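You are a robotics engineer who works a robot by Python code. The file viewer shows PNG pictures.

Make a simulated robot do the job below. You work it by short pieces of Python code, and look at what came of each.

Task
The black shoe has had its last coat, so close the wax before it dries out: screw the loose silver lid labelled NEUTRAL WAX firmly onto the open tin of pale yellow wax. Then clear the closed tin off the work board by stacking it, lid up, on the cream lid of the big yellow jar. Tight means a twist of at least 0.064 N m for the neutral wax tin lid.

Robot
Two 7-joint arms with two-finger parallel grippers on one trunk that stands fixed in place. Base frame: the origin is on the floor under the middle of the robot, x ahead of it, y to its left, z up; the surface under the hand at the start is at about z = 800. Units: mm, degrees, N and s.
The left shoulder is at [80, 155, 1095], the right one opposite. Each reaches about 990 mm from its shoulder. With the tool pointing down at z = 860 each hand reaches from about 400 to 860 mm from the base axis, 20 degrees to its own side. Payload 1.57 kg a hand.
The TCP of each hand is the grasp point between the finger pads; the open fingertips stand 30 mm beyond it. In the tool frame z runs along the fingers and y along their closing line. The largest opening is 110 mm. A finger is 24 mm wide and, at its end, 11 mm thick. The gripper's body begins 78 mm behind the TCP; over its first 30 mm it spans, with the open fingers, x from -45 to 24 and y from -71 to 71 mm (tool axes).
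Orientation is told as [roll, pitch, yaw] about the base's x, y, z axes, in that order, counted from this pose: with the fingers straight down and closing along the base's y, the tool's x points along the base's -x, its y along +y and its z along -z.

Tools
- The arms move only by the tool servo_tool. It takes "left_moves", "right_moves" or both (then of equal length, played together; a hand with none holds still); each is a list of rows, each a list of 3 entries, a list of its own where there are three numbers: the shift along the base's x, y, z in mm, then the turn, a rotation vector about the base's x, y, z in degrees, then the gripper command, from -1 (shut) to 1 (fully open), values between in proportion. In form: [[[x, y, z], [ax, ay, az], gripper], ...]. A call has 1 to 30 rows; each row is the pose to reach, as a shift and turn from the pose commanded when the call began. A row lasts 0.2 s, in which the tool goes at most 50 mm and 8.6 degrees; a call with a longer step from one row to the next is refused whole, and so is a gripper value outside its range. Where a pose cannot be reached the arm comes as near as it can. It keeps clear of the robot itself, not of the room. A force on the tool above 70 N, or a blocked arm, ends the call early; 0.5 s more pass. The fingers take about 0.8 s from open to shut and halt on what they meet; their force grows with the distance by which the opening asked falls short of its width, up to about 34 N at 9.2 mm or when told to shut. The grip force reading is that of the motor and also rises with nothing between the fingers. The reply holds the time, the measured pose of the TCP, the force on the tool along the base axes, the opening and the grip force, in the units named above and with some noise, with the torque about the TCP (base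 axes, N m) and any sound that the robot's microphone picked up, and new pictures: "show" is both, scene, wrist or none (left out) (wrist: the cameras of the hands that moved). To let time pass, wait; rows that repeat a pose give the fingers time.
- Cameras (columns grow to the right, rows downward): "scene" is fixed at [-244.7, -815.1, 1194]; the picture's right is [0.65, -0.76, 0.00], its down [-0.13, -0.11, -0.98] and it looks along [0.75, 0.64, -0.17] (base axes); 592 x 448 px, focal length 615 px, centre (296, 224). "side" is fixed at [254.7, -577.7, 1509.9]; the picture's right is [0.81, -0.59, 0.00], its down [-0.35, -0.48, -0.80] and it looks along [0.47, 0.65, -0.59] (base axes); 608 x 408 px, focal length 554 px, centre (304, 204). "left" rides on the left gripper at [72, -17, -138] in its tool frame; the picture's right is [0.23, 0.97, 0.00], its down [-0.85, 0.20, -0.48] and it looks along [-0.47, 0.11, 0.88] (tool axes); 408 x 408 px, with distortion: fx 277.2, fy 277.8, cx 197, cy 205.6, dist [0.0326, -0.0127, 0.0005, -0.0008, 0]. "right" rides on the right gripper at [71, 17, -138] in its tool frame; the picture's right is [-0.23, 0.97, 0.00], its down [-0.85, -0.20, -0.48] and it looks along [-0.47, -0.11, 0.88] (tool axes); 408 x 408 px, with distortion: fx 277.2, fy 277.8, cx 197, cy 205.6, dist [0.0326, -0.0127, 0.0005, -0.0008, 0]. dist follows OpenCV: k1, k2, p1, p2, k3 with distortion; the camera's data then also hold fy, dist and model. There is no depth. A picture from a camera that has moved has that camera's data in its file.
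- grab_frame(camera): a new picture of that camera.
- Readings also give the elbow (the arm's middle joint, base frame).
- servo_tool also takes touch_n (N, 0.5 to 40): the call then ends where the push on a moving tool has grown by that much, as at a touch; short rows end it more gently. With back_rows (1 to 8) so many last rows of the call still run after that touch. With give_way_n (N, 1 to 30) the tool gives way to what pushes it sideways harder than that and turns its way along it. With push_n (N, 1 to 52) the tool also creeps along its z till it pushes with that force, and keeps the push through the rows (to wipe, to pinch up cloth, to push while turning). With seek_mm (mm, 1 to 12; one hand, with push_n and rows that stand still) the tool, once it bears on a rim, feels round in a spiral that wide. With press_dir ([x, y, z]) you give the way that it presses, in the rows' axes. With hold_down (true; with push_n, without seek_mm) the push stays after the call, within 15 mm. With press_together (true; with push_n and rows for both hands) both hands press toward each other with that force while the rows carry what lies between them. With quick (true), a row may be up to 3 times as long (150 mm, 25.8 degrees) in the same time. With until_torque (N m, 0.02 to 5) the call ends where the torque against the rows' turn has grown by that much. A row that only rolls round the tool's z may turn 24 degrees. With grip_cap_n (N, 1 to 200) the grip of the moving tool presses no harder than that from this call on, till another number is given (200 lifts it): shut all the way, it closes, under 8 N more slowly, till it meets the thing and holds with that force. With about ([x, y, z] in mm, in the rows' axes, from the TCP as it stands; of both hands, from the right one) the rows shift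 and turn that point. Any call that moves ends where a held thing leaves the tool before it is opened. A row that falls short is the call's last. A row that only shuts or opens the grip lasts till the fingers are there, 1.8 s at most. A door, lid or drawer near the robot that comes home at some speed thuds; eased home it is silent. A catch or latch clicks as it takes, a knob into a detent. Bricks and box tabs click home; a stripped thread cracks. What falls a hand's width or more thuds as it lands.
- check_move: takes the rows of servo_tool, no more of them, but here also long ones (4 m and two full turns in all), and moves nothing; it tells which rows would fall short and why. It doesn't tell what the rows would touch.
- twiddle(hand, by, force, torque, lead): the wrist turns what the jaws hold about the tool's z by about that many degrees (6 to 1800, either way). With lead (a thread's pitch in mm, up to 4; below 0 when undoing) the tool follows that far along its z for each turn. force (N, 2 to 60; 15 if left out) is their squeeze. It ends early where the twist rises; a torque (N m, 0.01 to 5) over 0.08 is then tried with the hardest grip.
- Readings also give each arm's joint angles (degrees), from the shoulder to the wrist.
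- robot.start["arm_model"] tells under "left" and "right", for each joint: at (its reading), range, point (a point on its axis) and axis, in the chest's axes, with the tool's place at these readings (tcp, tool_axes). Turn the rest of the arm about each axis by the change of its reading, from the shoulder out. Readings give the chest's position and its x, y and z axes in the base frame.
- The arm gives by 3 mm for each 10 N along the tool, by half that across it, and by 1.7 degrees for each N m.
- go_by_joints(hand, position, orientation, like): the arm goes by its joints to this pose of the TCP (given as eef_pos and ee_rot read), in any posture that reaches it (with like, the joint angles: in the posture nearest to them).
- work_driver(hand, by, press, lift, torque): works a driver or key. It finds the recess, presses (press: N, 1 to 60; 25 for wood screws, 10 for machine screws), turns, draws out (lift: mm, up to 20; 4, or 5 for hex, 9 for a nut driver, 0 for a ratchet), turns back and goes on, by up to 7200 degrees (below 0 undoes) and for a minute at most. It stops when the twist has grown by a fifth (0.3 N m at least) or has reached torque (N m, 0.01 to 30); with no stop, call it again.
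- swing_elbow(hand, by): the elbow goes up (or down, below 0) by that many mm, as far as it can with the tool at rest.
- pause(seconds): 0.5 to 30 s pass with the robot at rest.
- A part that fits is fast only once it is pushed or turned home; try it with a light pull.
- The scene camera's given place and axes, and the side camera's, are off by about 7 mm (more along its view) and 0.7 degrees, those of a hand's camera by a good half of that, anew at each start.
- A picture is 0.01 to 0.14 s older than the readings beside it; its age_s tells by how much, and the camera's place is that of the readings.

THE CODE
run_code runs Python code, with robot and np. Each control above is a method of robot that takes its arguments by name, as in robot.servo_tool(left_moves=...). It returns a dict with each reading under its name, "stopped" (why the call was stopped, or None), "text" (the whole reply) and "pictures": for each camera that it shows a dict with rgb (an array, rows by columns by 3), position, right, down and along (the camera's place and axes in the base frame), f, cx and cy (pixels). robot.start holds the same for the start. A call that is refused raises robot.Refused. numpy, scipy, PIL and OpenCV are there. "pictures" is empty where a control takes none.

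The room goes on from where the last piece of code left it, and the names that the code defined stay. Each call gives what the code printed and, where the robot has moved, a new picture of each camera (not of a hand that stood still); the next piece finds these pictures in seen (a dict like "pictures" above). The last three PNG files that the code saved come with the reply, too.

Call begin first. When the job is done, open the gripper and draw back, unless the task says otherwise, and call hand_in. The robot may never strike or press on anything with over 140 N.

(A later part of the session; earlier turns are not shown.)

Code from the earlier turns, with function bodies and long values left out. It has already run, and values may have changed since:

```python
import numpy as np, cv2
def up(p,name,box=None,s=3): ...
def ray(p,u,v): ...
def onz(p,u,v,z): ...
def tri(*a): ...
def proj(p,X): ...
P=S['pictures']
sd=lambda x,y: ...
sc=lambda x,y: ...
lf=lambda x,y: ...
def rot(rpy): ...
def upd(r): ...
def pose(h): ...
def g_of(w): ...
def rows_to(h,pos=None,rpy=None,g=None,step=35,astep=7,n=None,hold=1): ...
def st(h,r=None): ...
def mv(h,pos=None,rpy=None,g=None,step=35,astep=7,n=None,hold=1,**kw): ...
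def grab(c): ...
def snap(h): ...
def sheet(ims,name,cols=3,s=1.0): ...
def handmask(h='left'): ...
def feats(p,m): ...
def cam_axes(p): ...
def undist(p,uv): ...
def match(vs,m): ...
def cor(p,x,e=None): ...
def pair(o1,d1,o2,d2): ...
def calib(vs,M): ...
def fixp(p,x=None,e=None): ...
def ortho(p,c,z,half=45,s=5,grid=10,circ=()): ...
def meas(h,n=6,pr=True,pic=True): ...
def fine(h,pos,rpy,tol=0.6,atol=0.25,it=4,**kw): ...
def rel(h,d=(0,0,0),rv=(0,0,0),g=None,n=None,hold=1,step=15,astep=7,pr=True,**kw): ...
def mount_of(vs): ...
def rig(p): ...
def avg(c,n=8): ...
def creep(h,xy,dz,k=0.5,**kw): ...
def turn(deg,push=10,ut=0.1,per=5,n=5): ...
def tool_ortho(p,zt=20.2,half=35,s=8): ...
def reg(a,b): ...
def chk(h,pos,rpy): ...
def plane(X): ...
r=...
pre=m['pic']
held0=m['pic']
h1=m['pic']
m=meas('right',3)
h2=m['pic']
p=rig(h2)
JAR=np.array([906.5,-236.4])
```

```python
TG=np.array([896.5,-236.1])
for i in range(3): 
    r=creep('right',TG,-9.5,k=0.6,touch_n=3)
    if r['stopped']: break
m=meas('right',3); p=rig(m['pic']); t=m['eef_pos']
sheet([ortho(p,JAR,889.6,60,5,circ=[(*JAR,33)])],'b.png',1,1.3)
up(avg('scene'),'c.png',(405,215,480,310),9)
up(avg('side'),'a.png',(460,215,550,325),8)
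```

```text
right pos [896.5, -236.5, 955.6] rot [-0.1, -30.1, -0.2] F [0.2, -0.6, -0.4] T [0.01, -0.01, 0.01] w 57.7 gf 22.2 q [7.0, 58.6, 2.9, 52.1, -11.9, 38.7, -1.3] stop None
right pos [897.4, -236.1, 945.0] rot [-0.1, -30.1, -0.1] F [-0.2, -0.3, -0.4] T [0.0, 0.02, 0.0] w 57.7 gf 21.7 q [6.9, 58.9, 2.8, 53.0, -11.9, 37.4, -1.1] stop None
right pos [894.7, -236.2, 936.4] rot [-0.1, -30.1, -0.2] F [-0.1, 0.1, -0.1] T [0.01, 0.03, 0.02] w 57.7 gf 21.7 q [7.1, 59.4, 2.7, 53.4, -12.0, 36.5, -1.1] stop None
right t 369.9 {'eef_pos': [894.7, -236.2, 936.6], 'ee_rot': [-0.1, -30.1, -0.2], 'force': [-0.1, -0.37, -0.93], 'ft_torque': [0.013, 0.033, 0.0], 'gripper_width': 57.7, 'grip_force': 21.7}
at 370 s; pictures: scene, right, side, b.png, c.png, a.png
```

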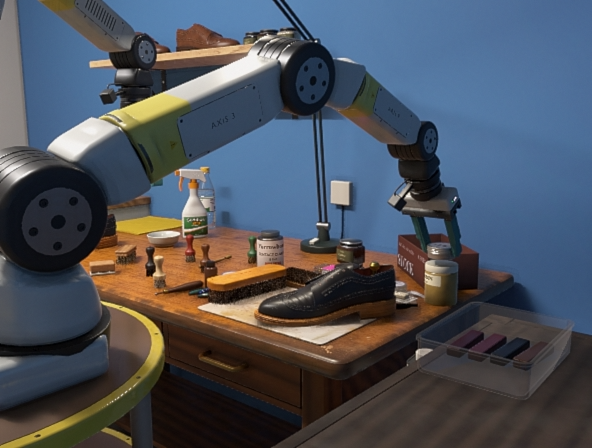

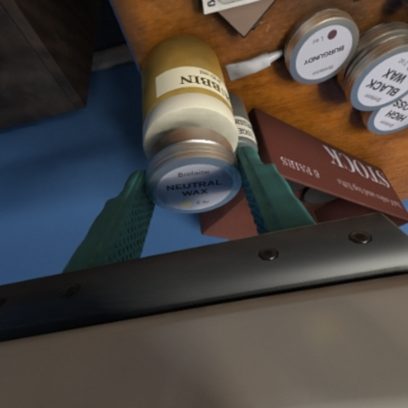

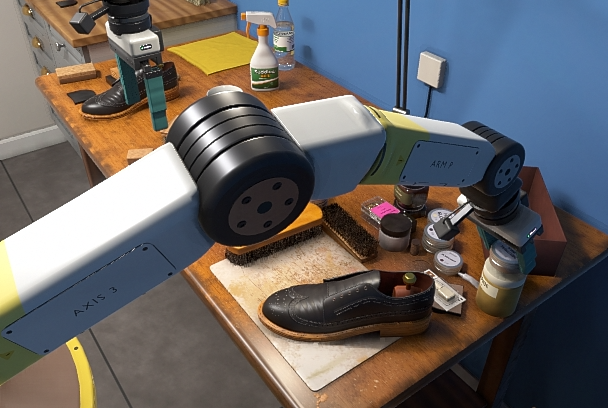

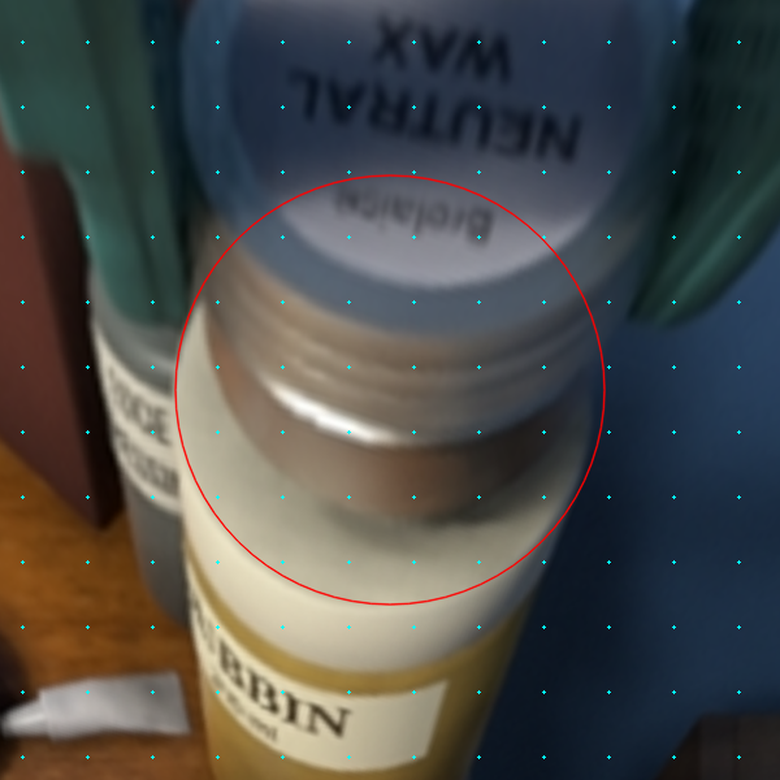

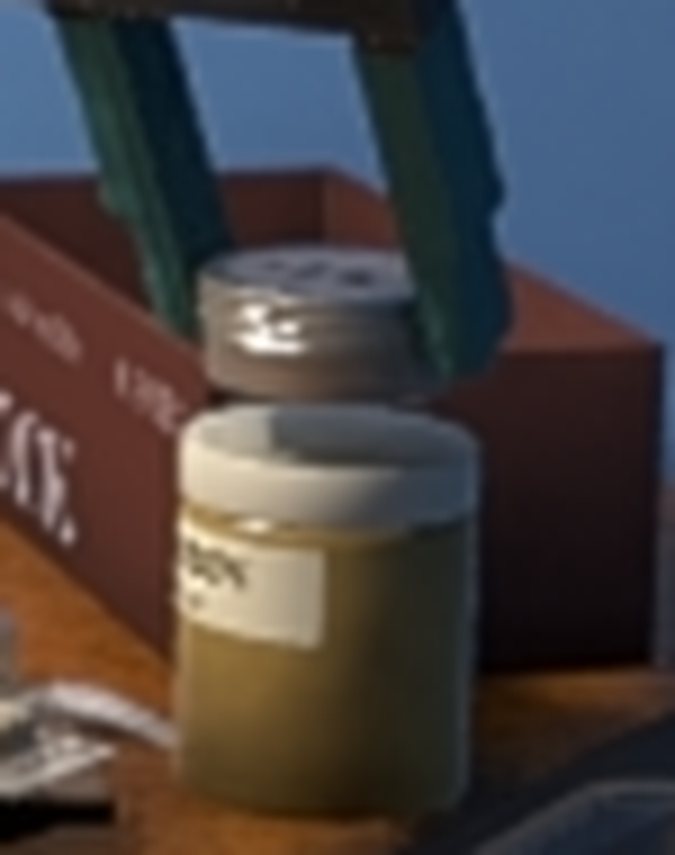

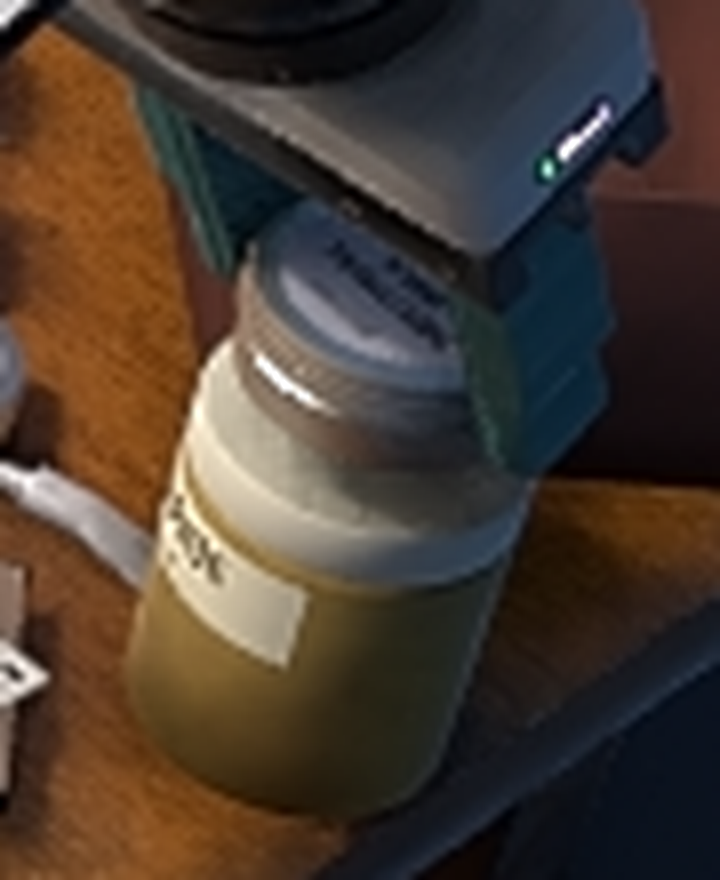

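```python
r=rel('right',(1,0,-5),step=1.5,hold=2,touch_n=2.5)
if r['stopped'] is None: r=rel('right',(0,0,-14),step=0.7,hold=2,touch_n=2.5)
m=meas('right',3); print(robot.pause(seconds=2)['right_mean force'])
p=rig(m['pic'])
sheet([ortho(p,JAR,889.6,60,5,circ=[(*JAR,33)])],'b.png',1,1.3)
up(avg('scene'),'c.png',(405,215,480,310),9)
```

```text
right pos [896.1, -237.4, 932.1] rot [-0.1, -30.1, -0.2] F [0.5, -0.2, 0.4] T [-0.01, -0.01, 0.02] w 57.7 gf 22.5 q [7.1, 59.9, 2.7, 53.3, -12.0, 36.1, -1.1] stop None
right pos [895.0, -237.7, 921.2] rot [-0.1, -30.1, -0.2] F [-0.4, -0.6, 1.1] T [0.0, 0.0, 0.01] w 57.7 gf 21.9 q [7.2, 60.6, 2.6, 53.4, -12.0, 35.3, -1.1] stop stopped in row 16 (right hand): the force on the tool changed by as much as was asked; the commanded pose now lies on the row's line, as far along as the tool got
right t 376.5 {'eef_pos': [895.0, -237.67, 921.2], 'ee_rot': [-0.1, -30.1, -0.1], 'force': [-0.2, -0.1, 0.33], 'ft_torque': [-0.013, -0.013, 0.0], 'gripper_width': 57.7, 'grip_force': 21.87}
[0.05, -0.15, 0.19]
at 378 s; pictures: scene, right, side, b.png, c.png
```

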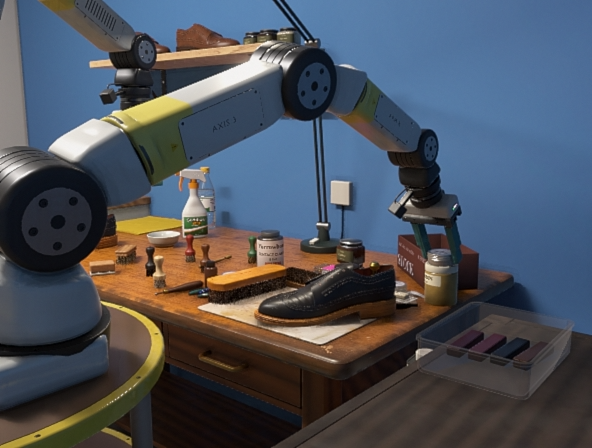

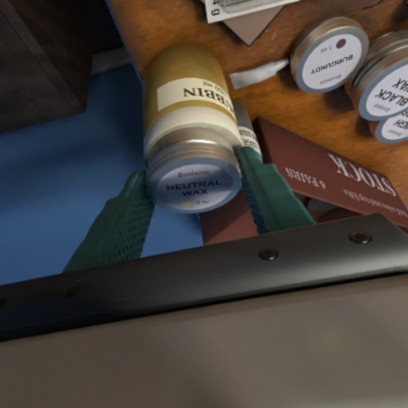

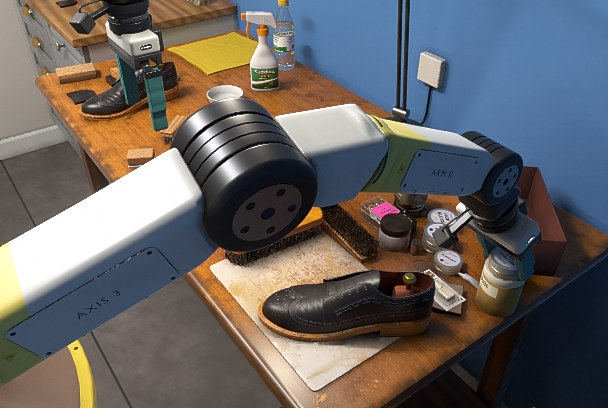

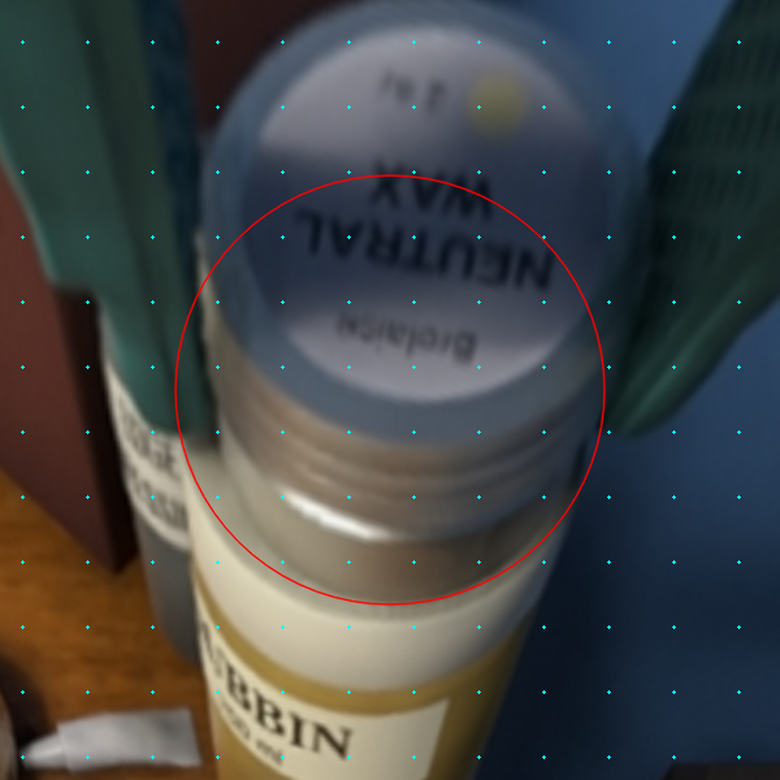

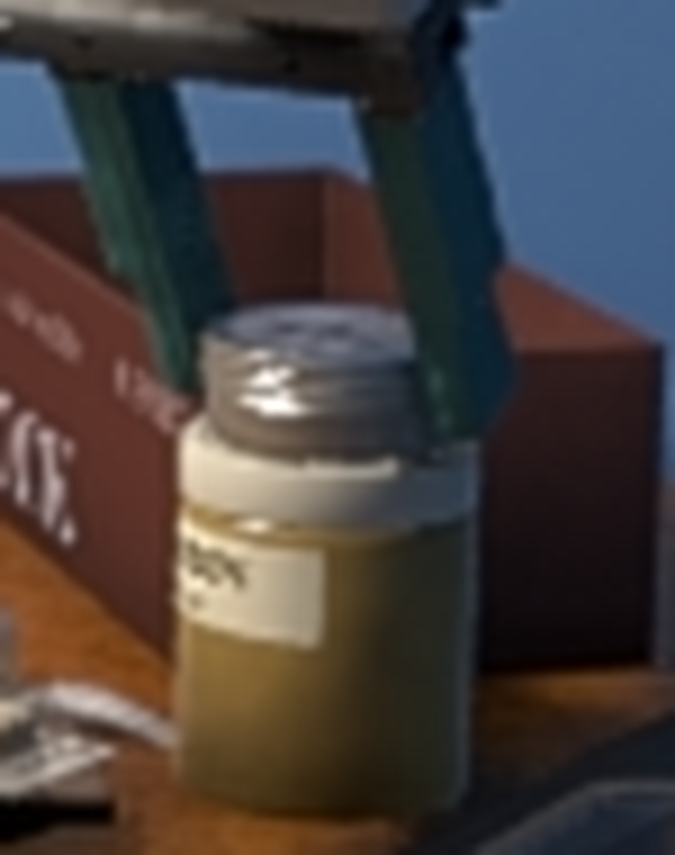

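```python
rel('right',(0,0,5),step=1.5,hold=1)
rel('right',(2.5,1.3,0),n=2,hold=2)
r=rel('right',(0,0,-10),step=0.7,hold=2,touch_n=2.5)
m=meas('right',3); print(robot.pause(seconds=2)['right_mean force'])
p=rig(m['pic'])
sheet([ortho(p,JAR,886,60,5,circ=[(*JAR,33)])],'b.png',1,1.3)
up(avg('scene'),'c.png',(405,215,480,310),9)
```

```text
right pos [895.9, -237.3, 926.7] rot [-0.1, -30.1, -0.2] F [0.7, 0.3, -0.2] T [0.01, 0.0, 0.01] w 57.7 gf 22.3 q [7.1, 60.2, 2.6, 53.4, -11.9, 35.7, -1.1] stop None
right pos [899.1, -235.9, 928.2] rot [-0.1, -30.1, -0.1] F [0.5, 0.8, 0.4] T [-0.01, 0.02, 0.0] w 57.7 gf 22.3 q [6.9, 60.8, 2.6, 52.1, -11.9, 36.4, -1.0] stop None
right pos [897.9, -235.1, 922.2] rot [-0.1, -30.1, -0.1] F [-0.6, 0.6, 0.3] T [-0.02, 0.01, 0.02] w 57.7 gf 21.9 q [7.0, 61.1, 2.5, 52.4, -11.9, 35.8, -1.1] stop stopped in row 12 (right hand): the force on the tool changed by as much as was asked; the commanded pose now lies on the row's line, as far along as the tool got
right t 384.8 {'eef_pos': [897.9, -235.03, 922.2], 'ee_rot': [-0.1, -30.1, -0.1], 'force': [-0.5, -0.2, 0.5], 'ft_torque': [-0.03, 0.02, 0.0], 'gripper_width': 57.7, 'grip_force': 22.0}
[-0.17, -0.17, 0.3]
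at 387 s; pictures: scene, side, b.png, c.png
```

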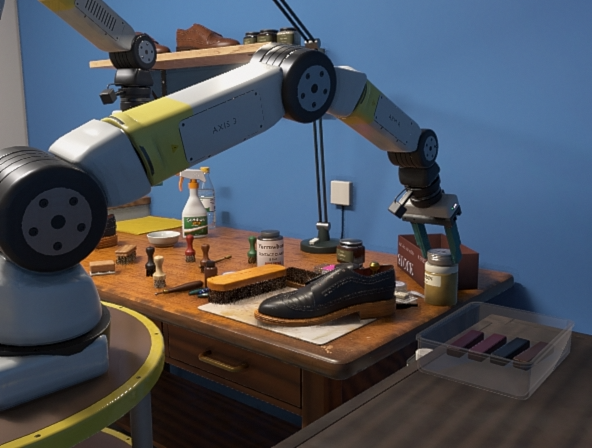

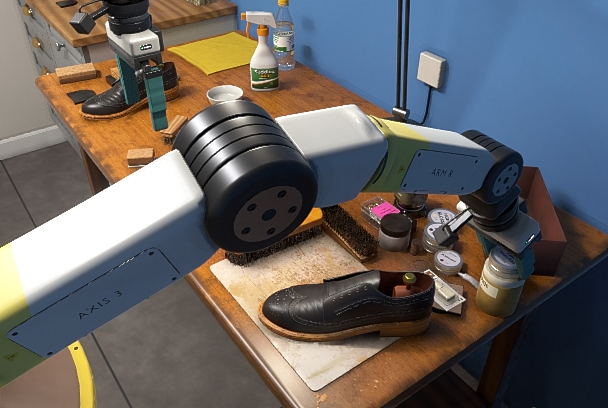

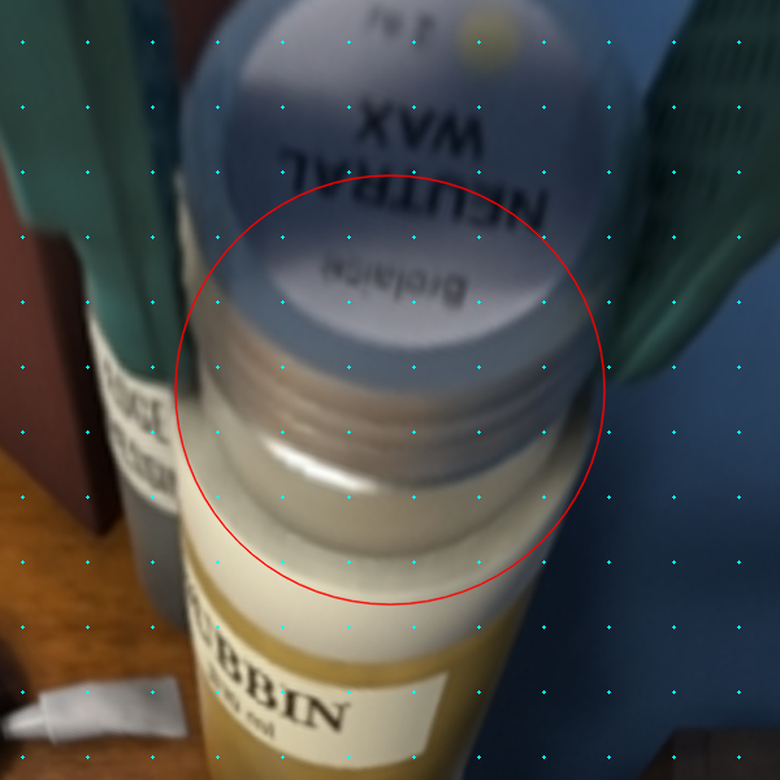

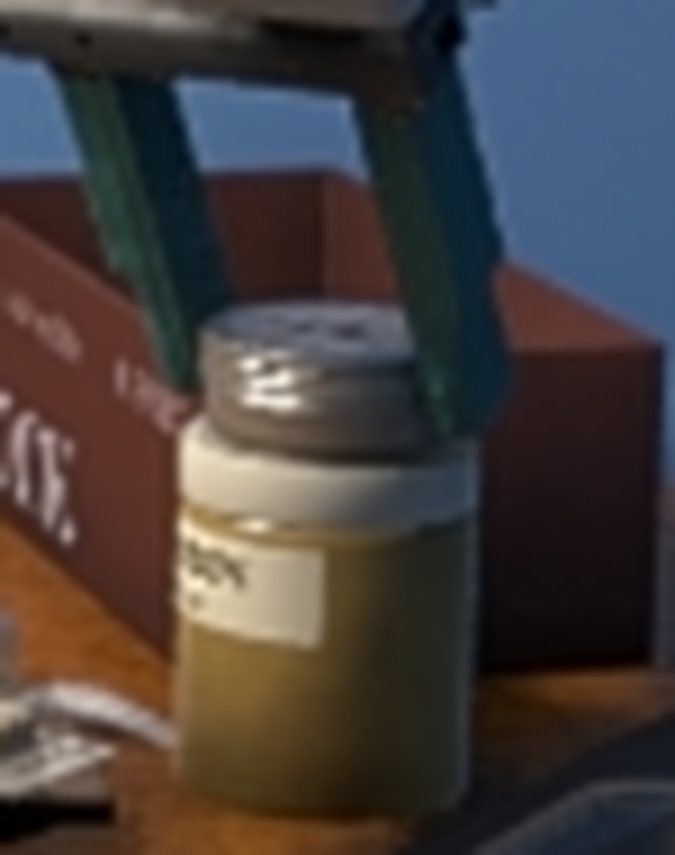

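```python
rel('right',g=g_of(66),n=1,hold=3)
rel('right',g=g_of(82),n=1,hold=3)
r=rel('right',(-22,0,45),step=5,hold=2,touch_n=4)
print([l for l in r['text'].split('\n') if 'sound' in l.lower()])
m=meas('right',2); p=rig(m['pic'])
sheet([ortho(p,JAR,886,60,5,circ=[(*JAR,33)]),ortho(p,JAR,912,60,5,circ=[(*JAR,29)])],'b.png',2,1.1)
up(avg('scene'),'c.png',(405,215,480,310),9)
```

```text
right pos [897.9, -234.8, 922.2] rot [0.0, -30.1, 0.0] F [-0.5, -0.3, 0.4] T [-0.04, 0.02, 0.0] w 65.7 gf 0.0 q [7.0, 61.1, 2.5, 52.3, -11.9, 35.9, -1.1] stop None
right pos [897.9, -234.7, 922.2] rot [-0.2, -29.9, -0.1] F [0.5, 0.4, 0.1] T [-0.04, -0.01, 0.06] w 81.8 gf 0.0 q [7.0, 61.2, 2.5, 52.2, -11.9, 36.1, -1.1] stop None
right pos [876.0, -234.8, 966.4] rot [-0.2, -30.0, 0.0] F [-0.3, -1.1, -0.2] T [0.03, -0.01, -0.03] w 81.8 gf 0.0 q [6.7, 53.6, 2.3, 60.0, -11.8, 35.8, -0.5] stop None
[]
right t 393.1 {'eef_pos': [876.0, -234.8, 966.35], 'ee_rot': [-0.1, -29.9, 0.0], 'force': [-0.05, -0.2, -0.05], 'ft_torque': [0.015, 0.02, -0.01], 'gripper_width': 81.8, 'grip_force': 0.05}
at 393 s; pictures: scene, right, side, b.png, c.png
```

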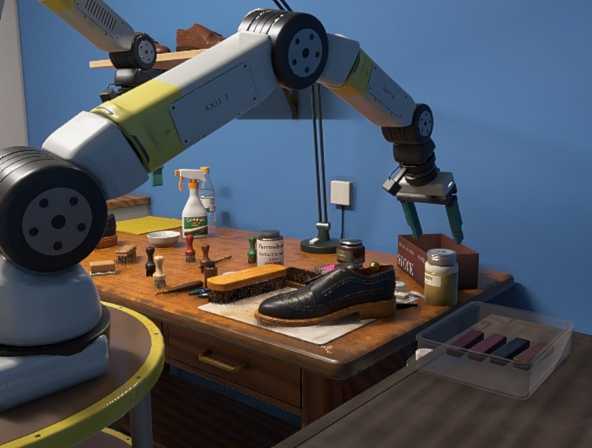

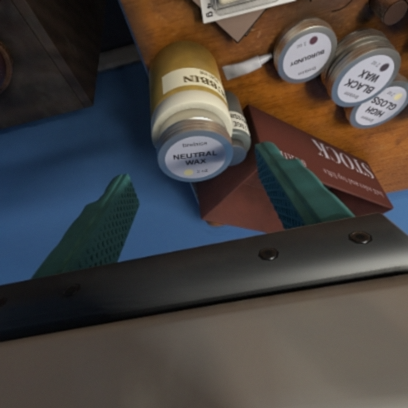

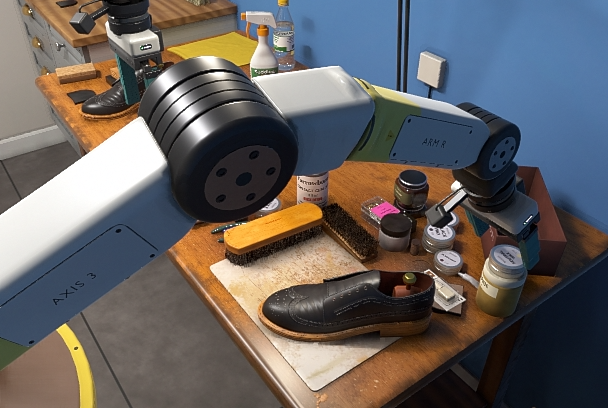

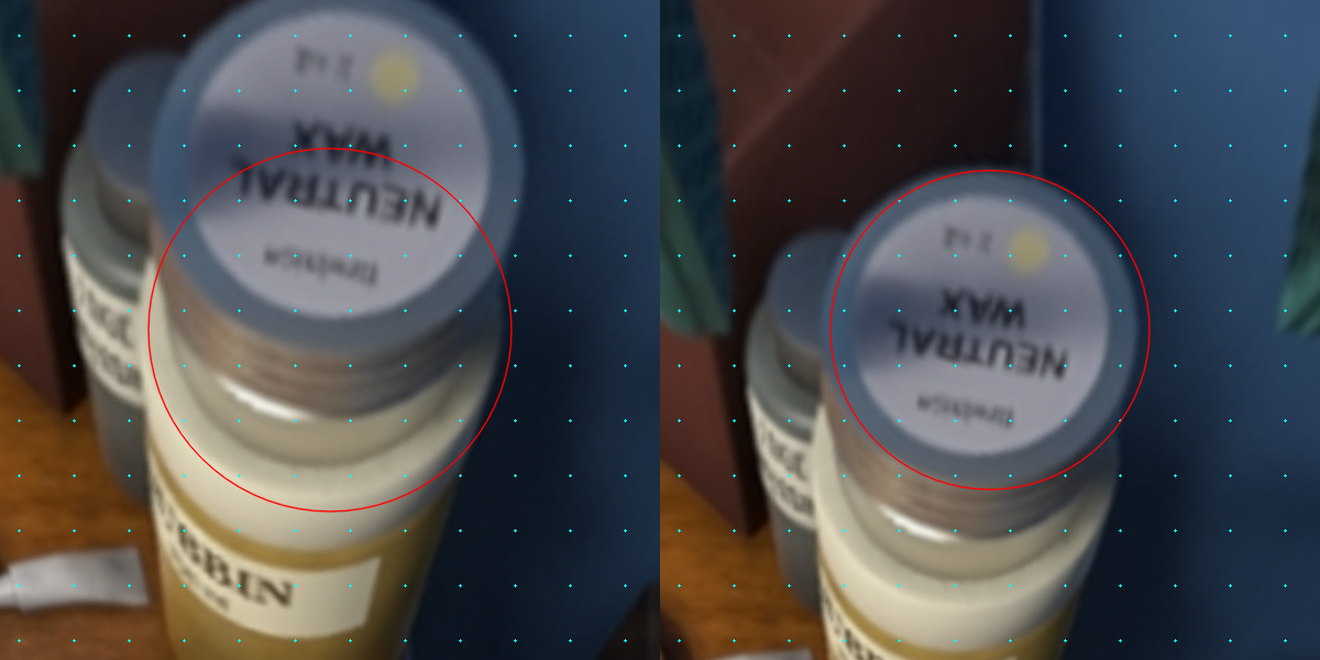

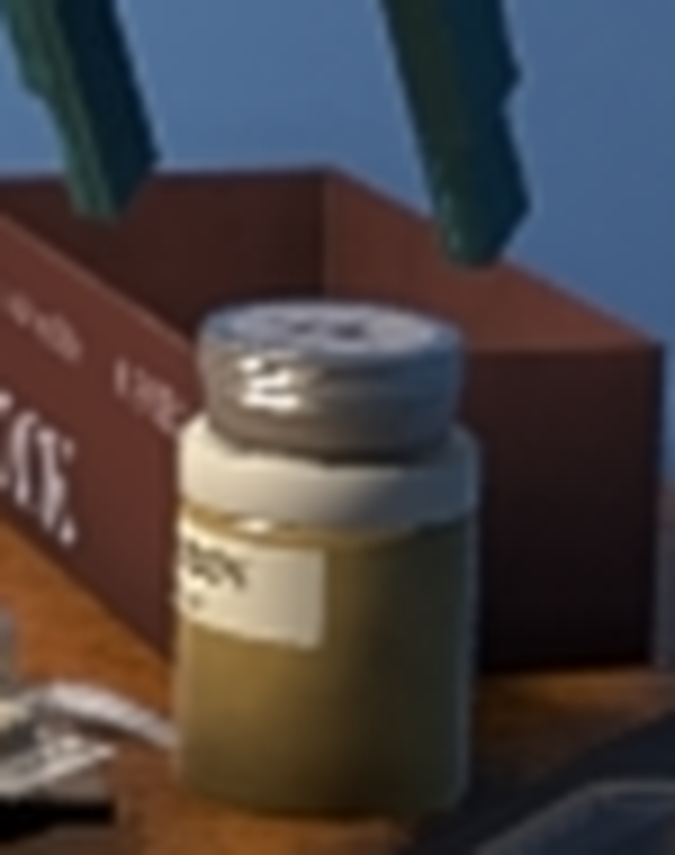

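```python
mv('right',[820,-240,1050],[0,-25,0],step=20,hold=0)
mv('right',[658,-258,1119],[0,0,0],g=1,step=25,hold=2)
print(robot.pause(seconds=5)['text'])
a=avg('side');b=avg('scene')
sheet([P['side']['rgb'][110:400,110:590],a['rgb'][110:400,110:590]],'a.png',1,2.2)
sheet([P['scene']['rgb'][190:400,70:590],b['rgb'][190:400,70:590]],'b.png',1,2.4)
```

```text
right pos [820.6, -239.5, 1050.8] rot [-0.1, -25.0, -0.2] F [0.7, 0.4, 0.1] T [0.0, 0.01, 0.03] w 81.8 gf 0.1 q [6.2, 42.7, 2.4, 65.8, -11.1, 45.9, -0.8] stop None
right pos [655.2, -259.4, 1118.2] rot [0.2, -0.2, 0.2] F [-0.1, 0.2, -0.5] T [0.01, -0.02, 0.02] w 109.7 gf 0.0 q [7.2, 29.5, 1.6, 73.3, -9.8, 76.1, -3.8] stop None
t: 401.8
left_eef_pos: [539.3, 291.7, 1079.2]
left_ee_rot: [-0.1, -0.1, -0.1]
left_force: [-0.4, -0.2, -0.7]
left_mean force: [-0.01, 0.02, -0.08]
left_ft_torque: [0.03, 0.04, -0.02]
left_gripper_width: 109.6
left_grip_force: 0.1
left_joint angles: [3.2, 15.0, -10.9, 101.7, -6.8, 61.4, -10.6]
left_elbow: [220.1, 231.1, 1456.8]
right_eef_pos: [655.5, -259.3, 1118.1]
right_ee_rot: [0.2, -0.2, 0.2]
right_force: [-0.5, 0.0, -0.3]
right_mean force: [-0.08, -0.11, -0.09]
right_ft_torque: [-0.02, -0.01, 0.02]
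right_gripper_width: 109.7
right_grip_force: 0.1
right_joint angles: [7.2, 29.6, 1.6, 73.2, -9.8, 76.1, -3.8]
right_elbow: [303.1, -232.3, 1409.1]
chest position: [83.2, 0.2, 1094.1]
chest axes: [[1.0, 0.0, -0.0033], [0.0, 1.0, 0.0], [0.0033, 0.0, 1.0]]
at 402 s; pictures: scene, right, side, a.png, b.png
```

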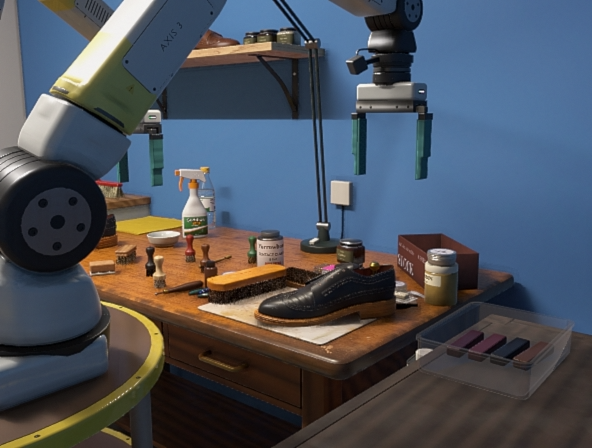

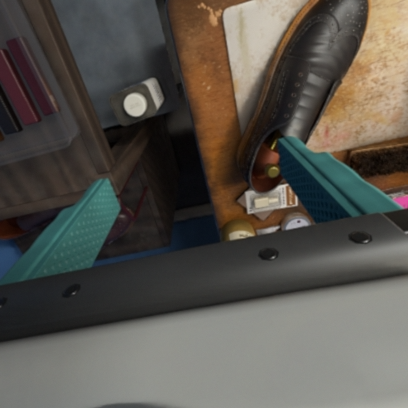

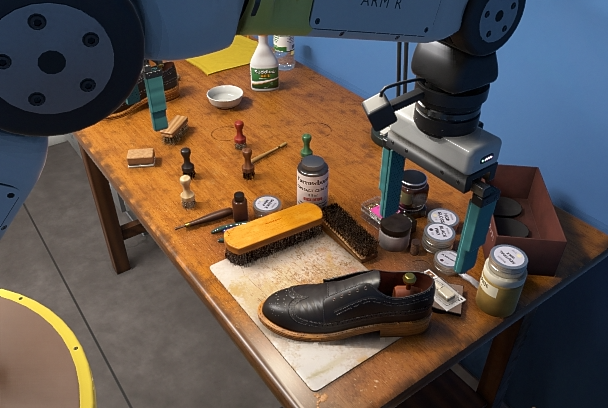

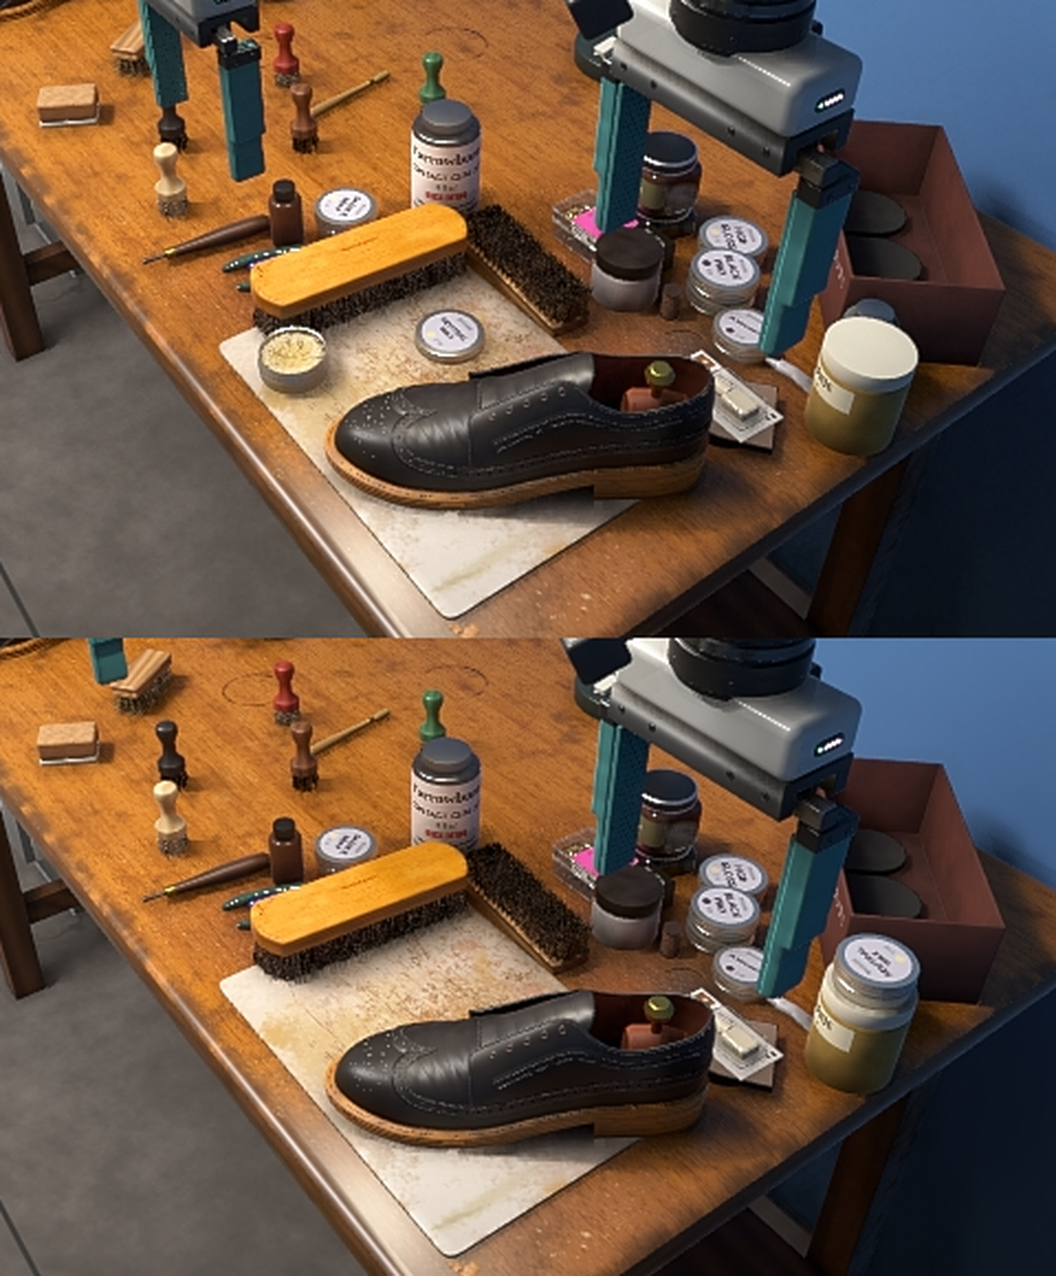

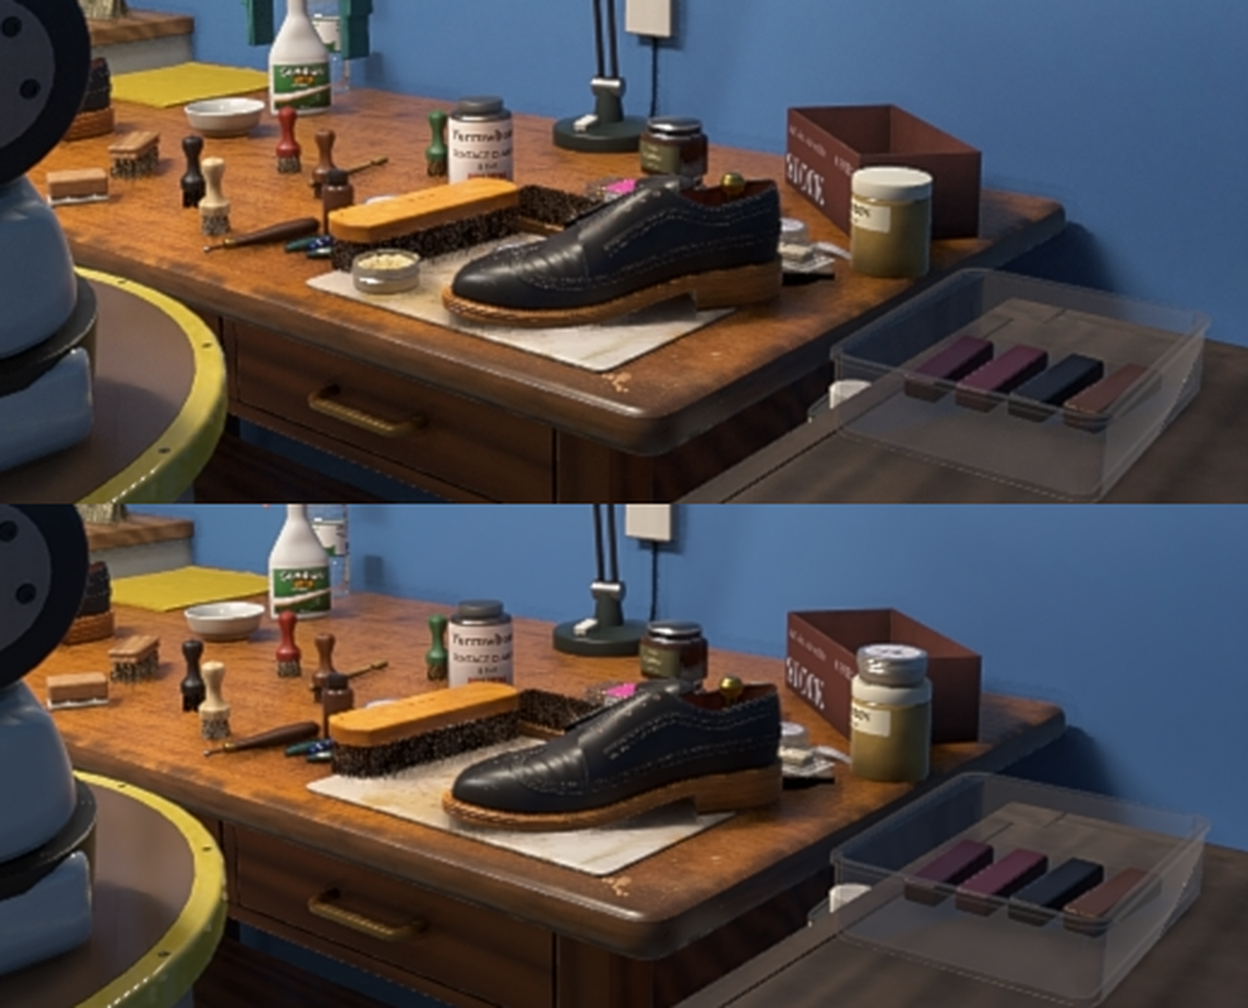

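Request:
hand_in()

```text
Handed in.
```

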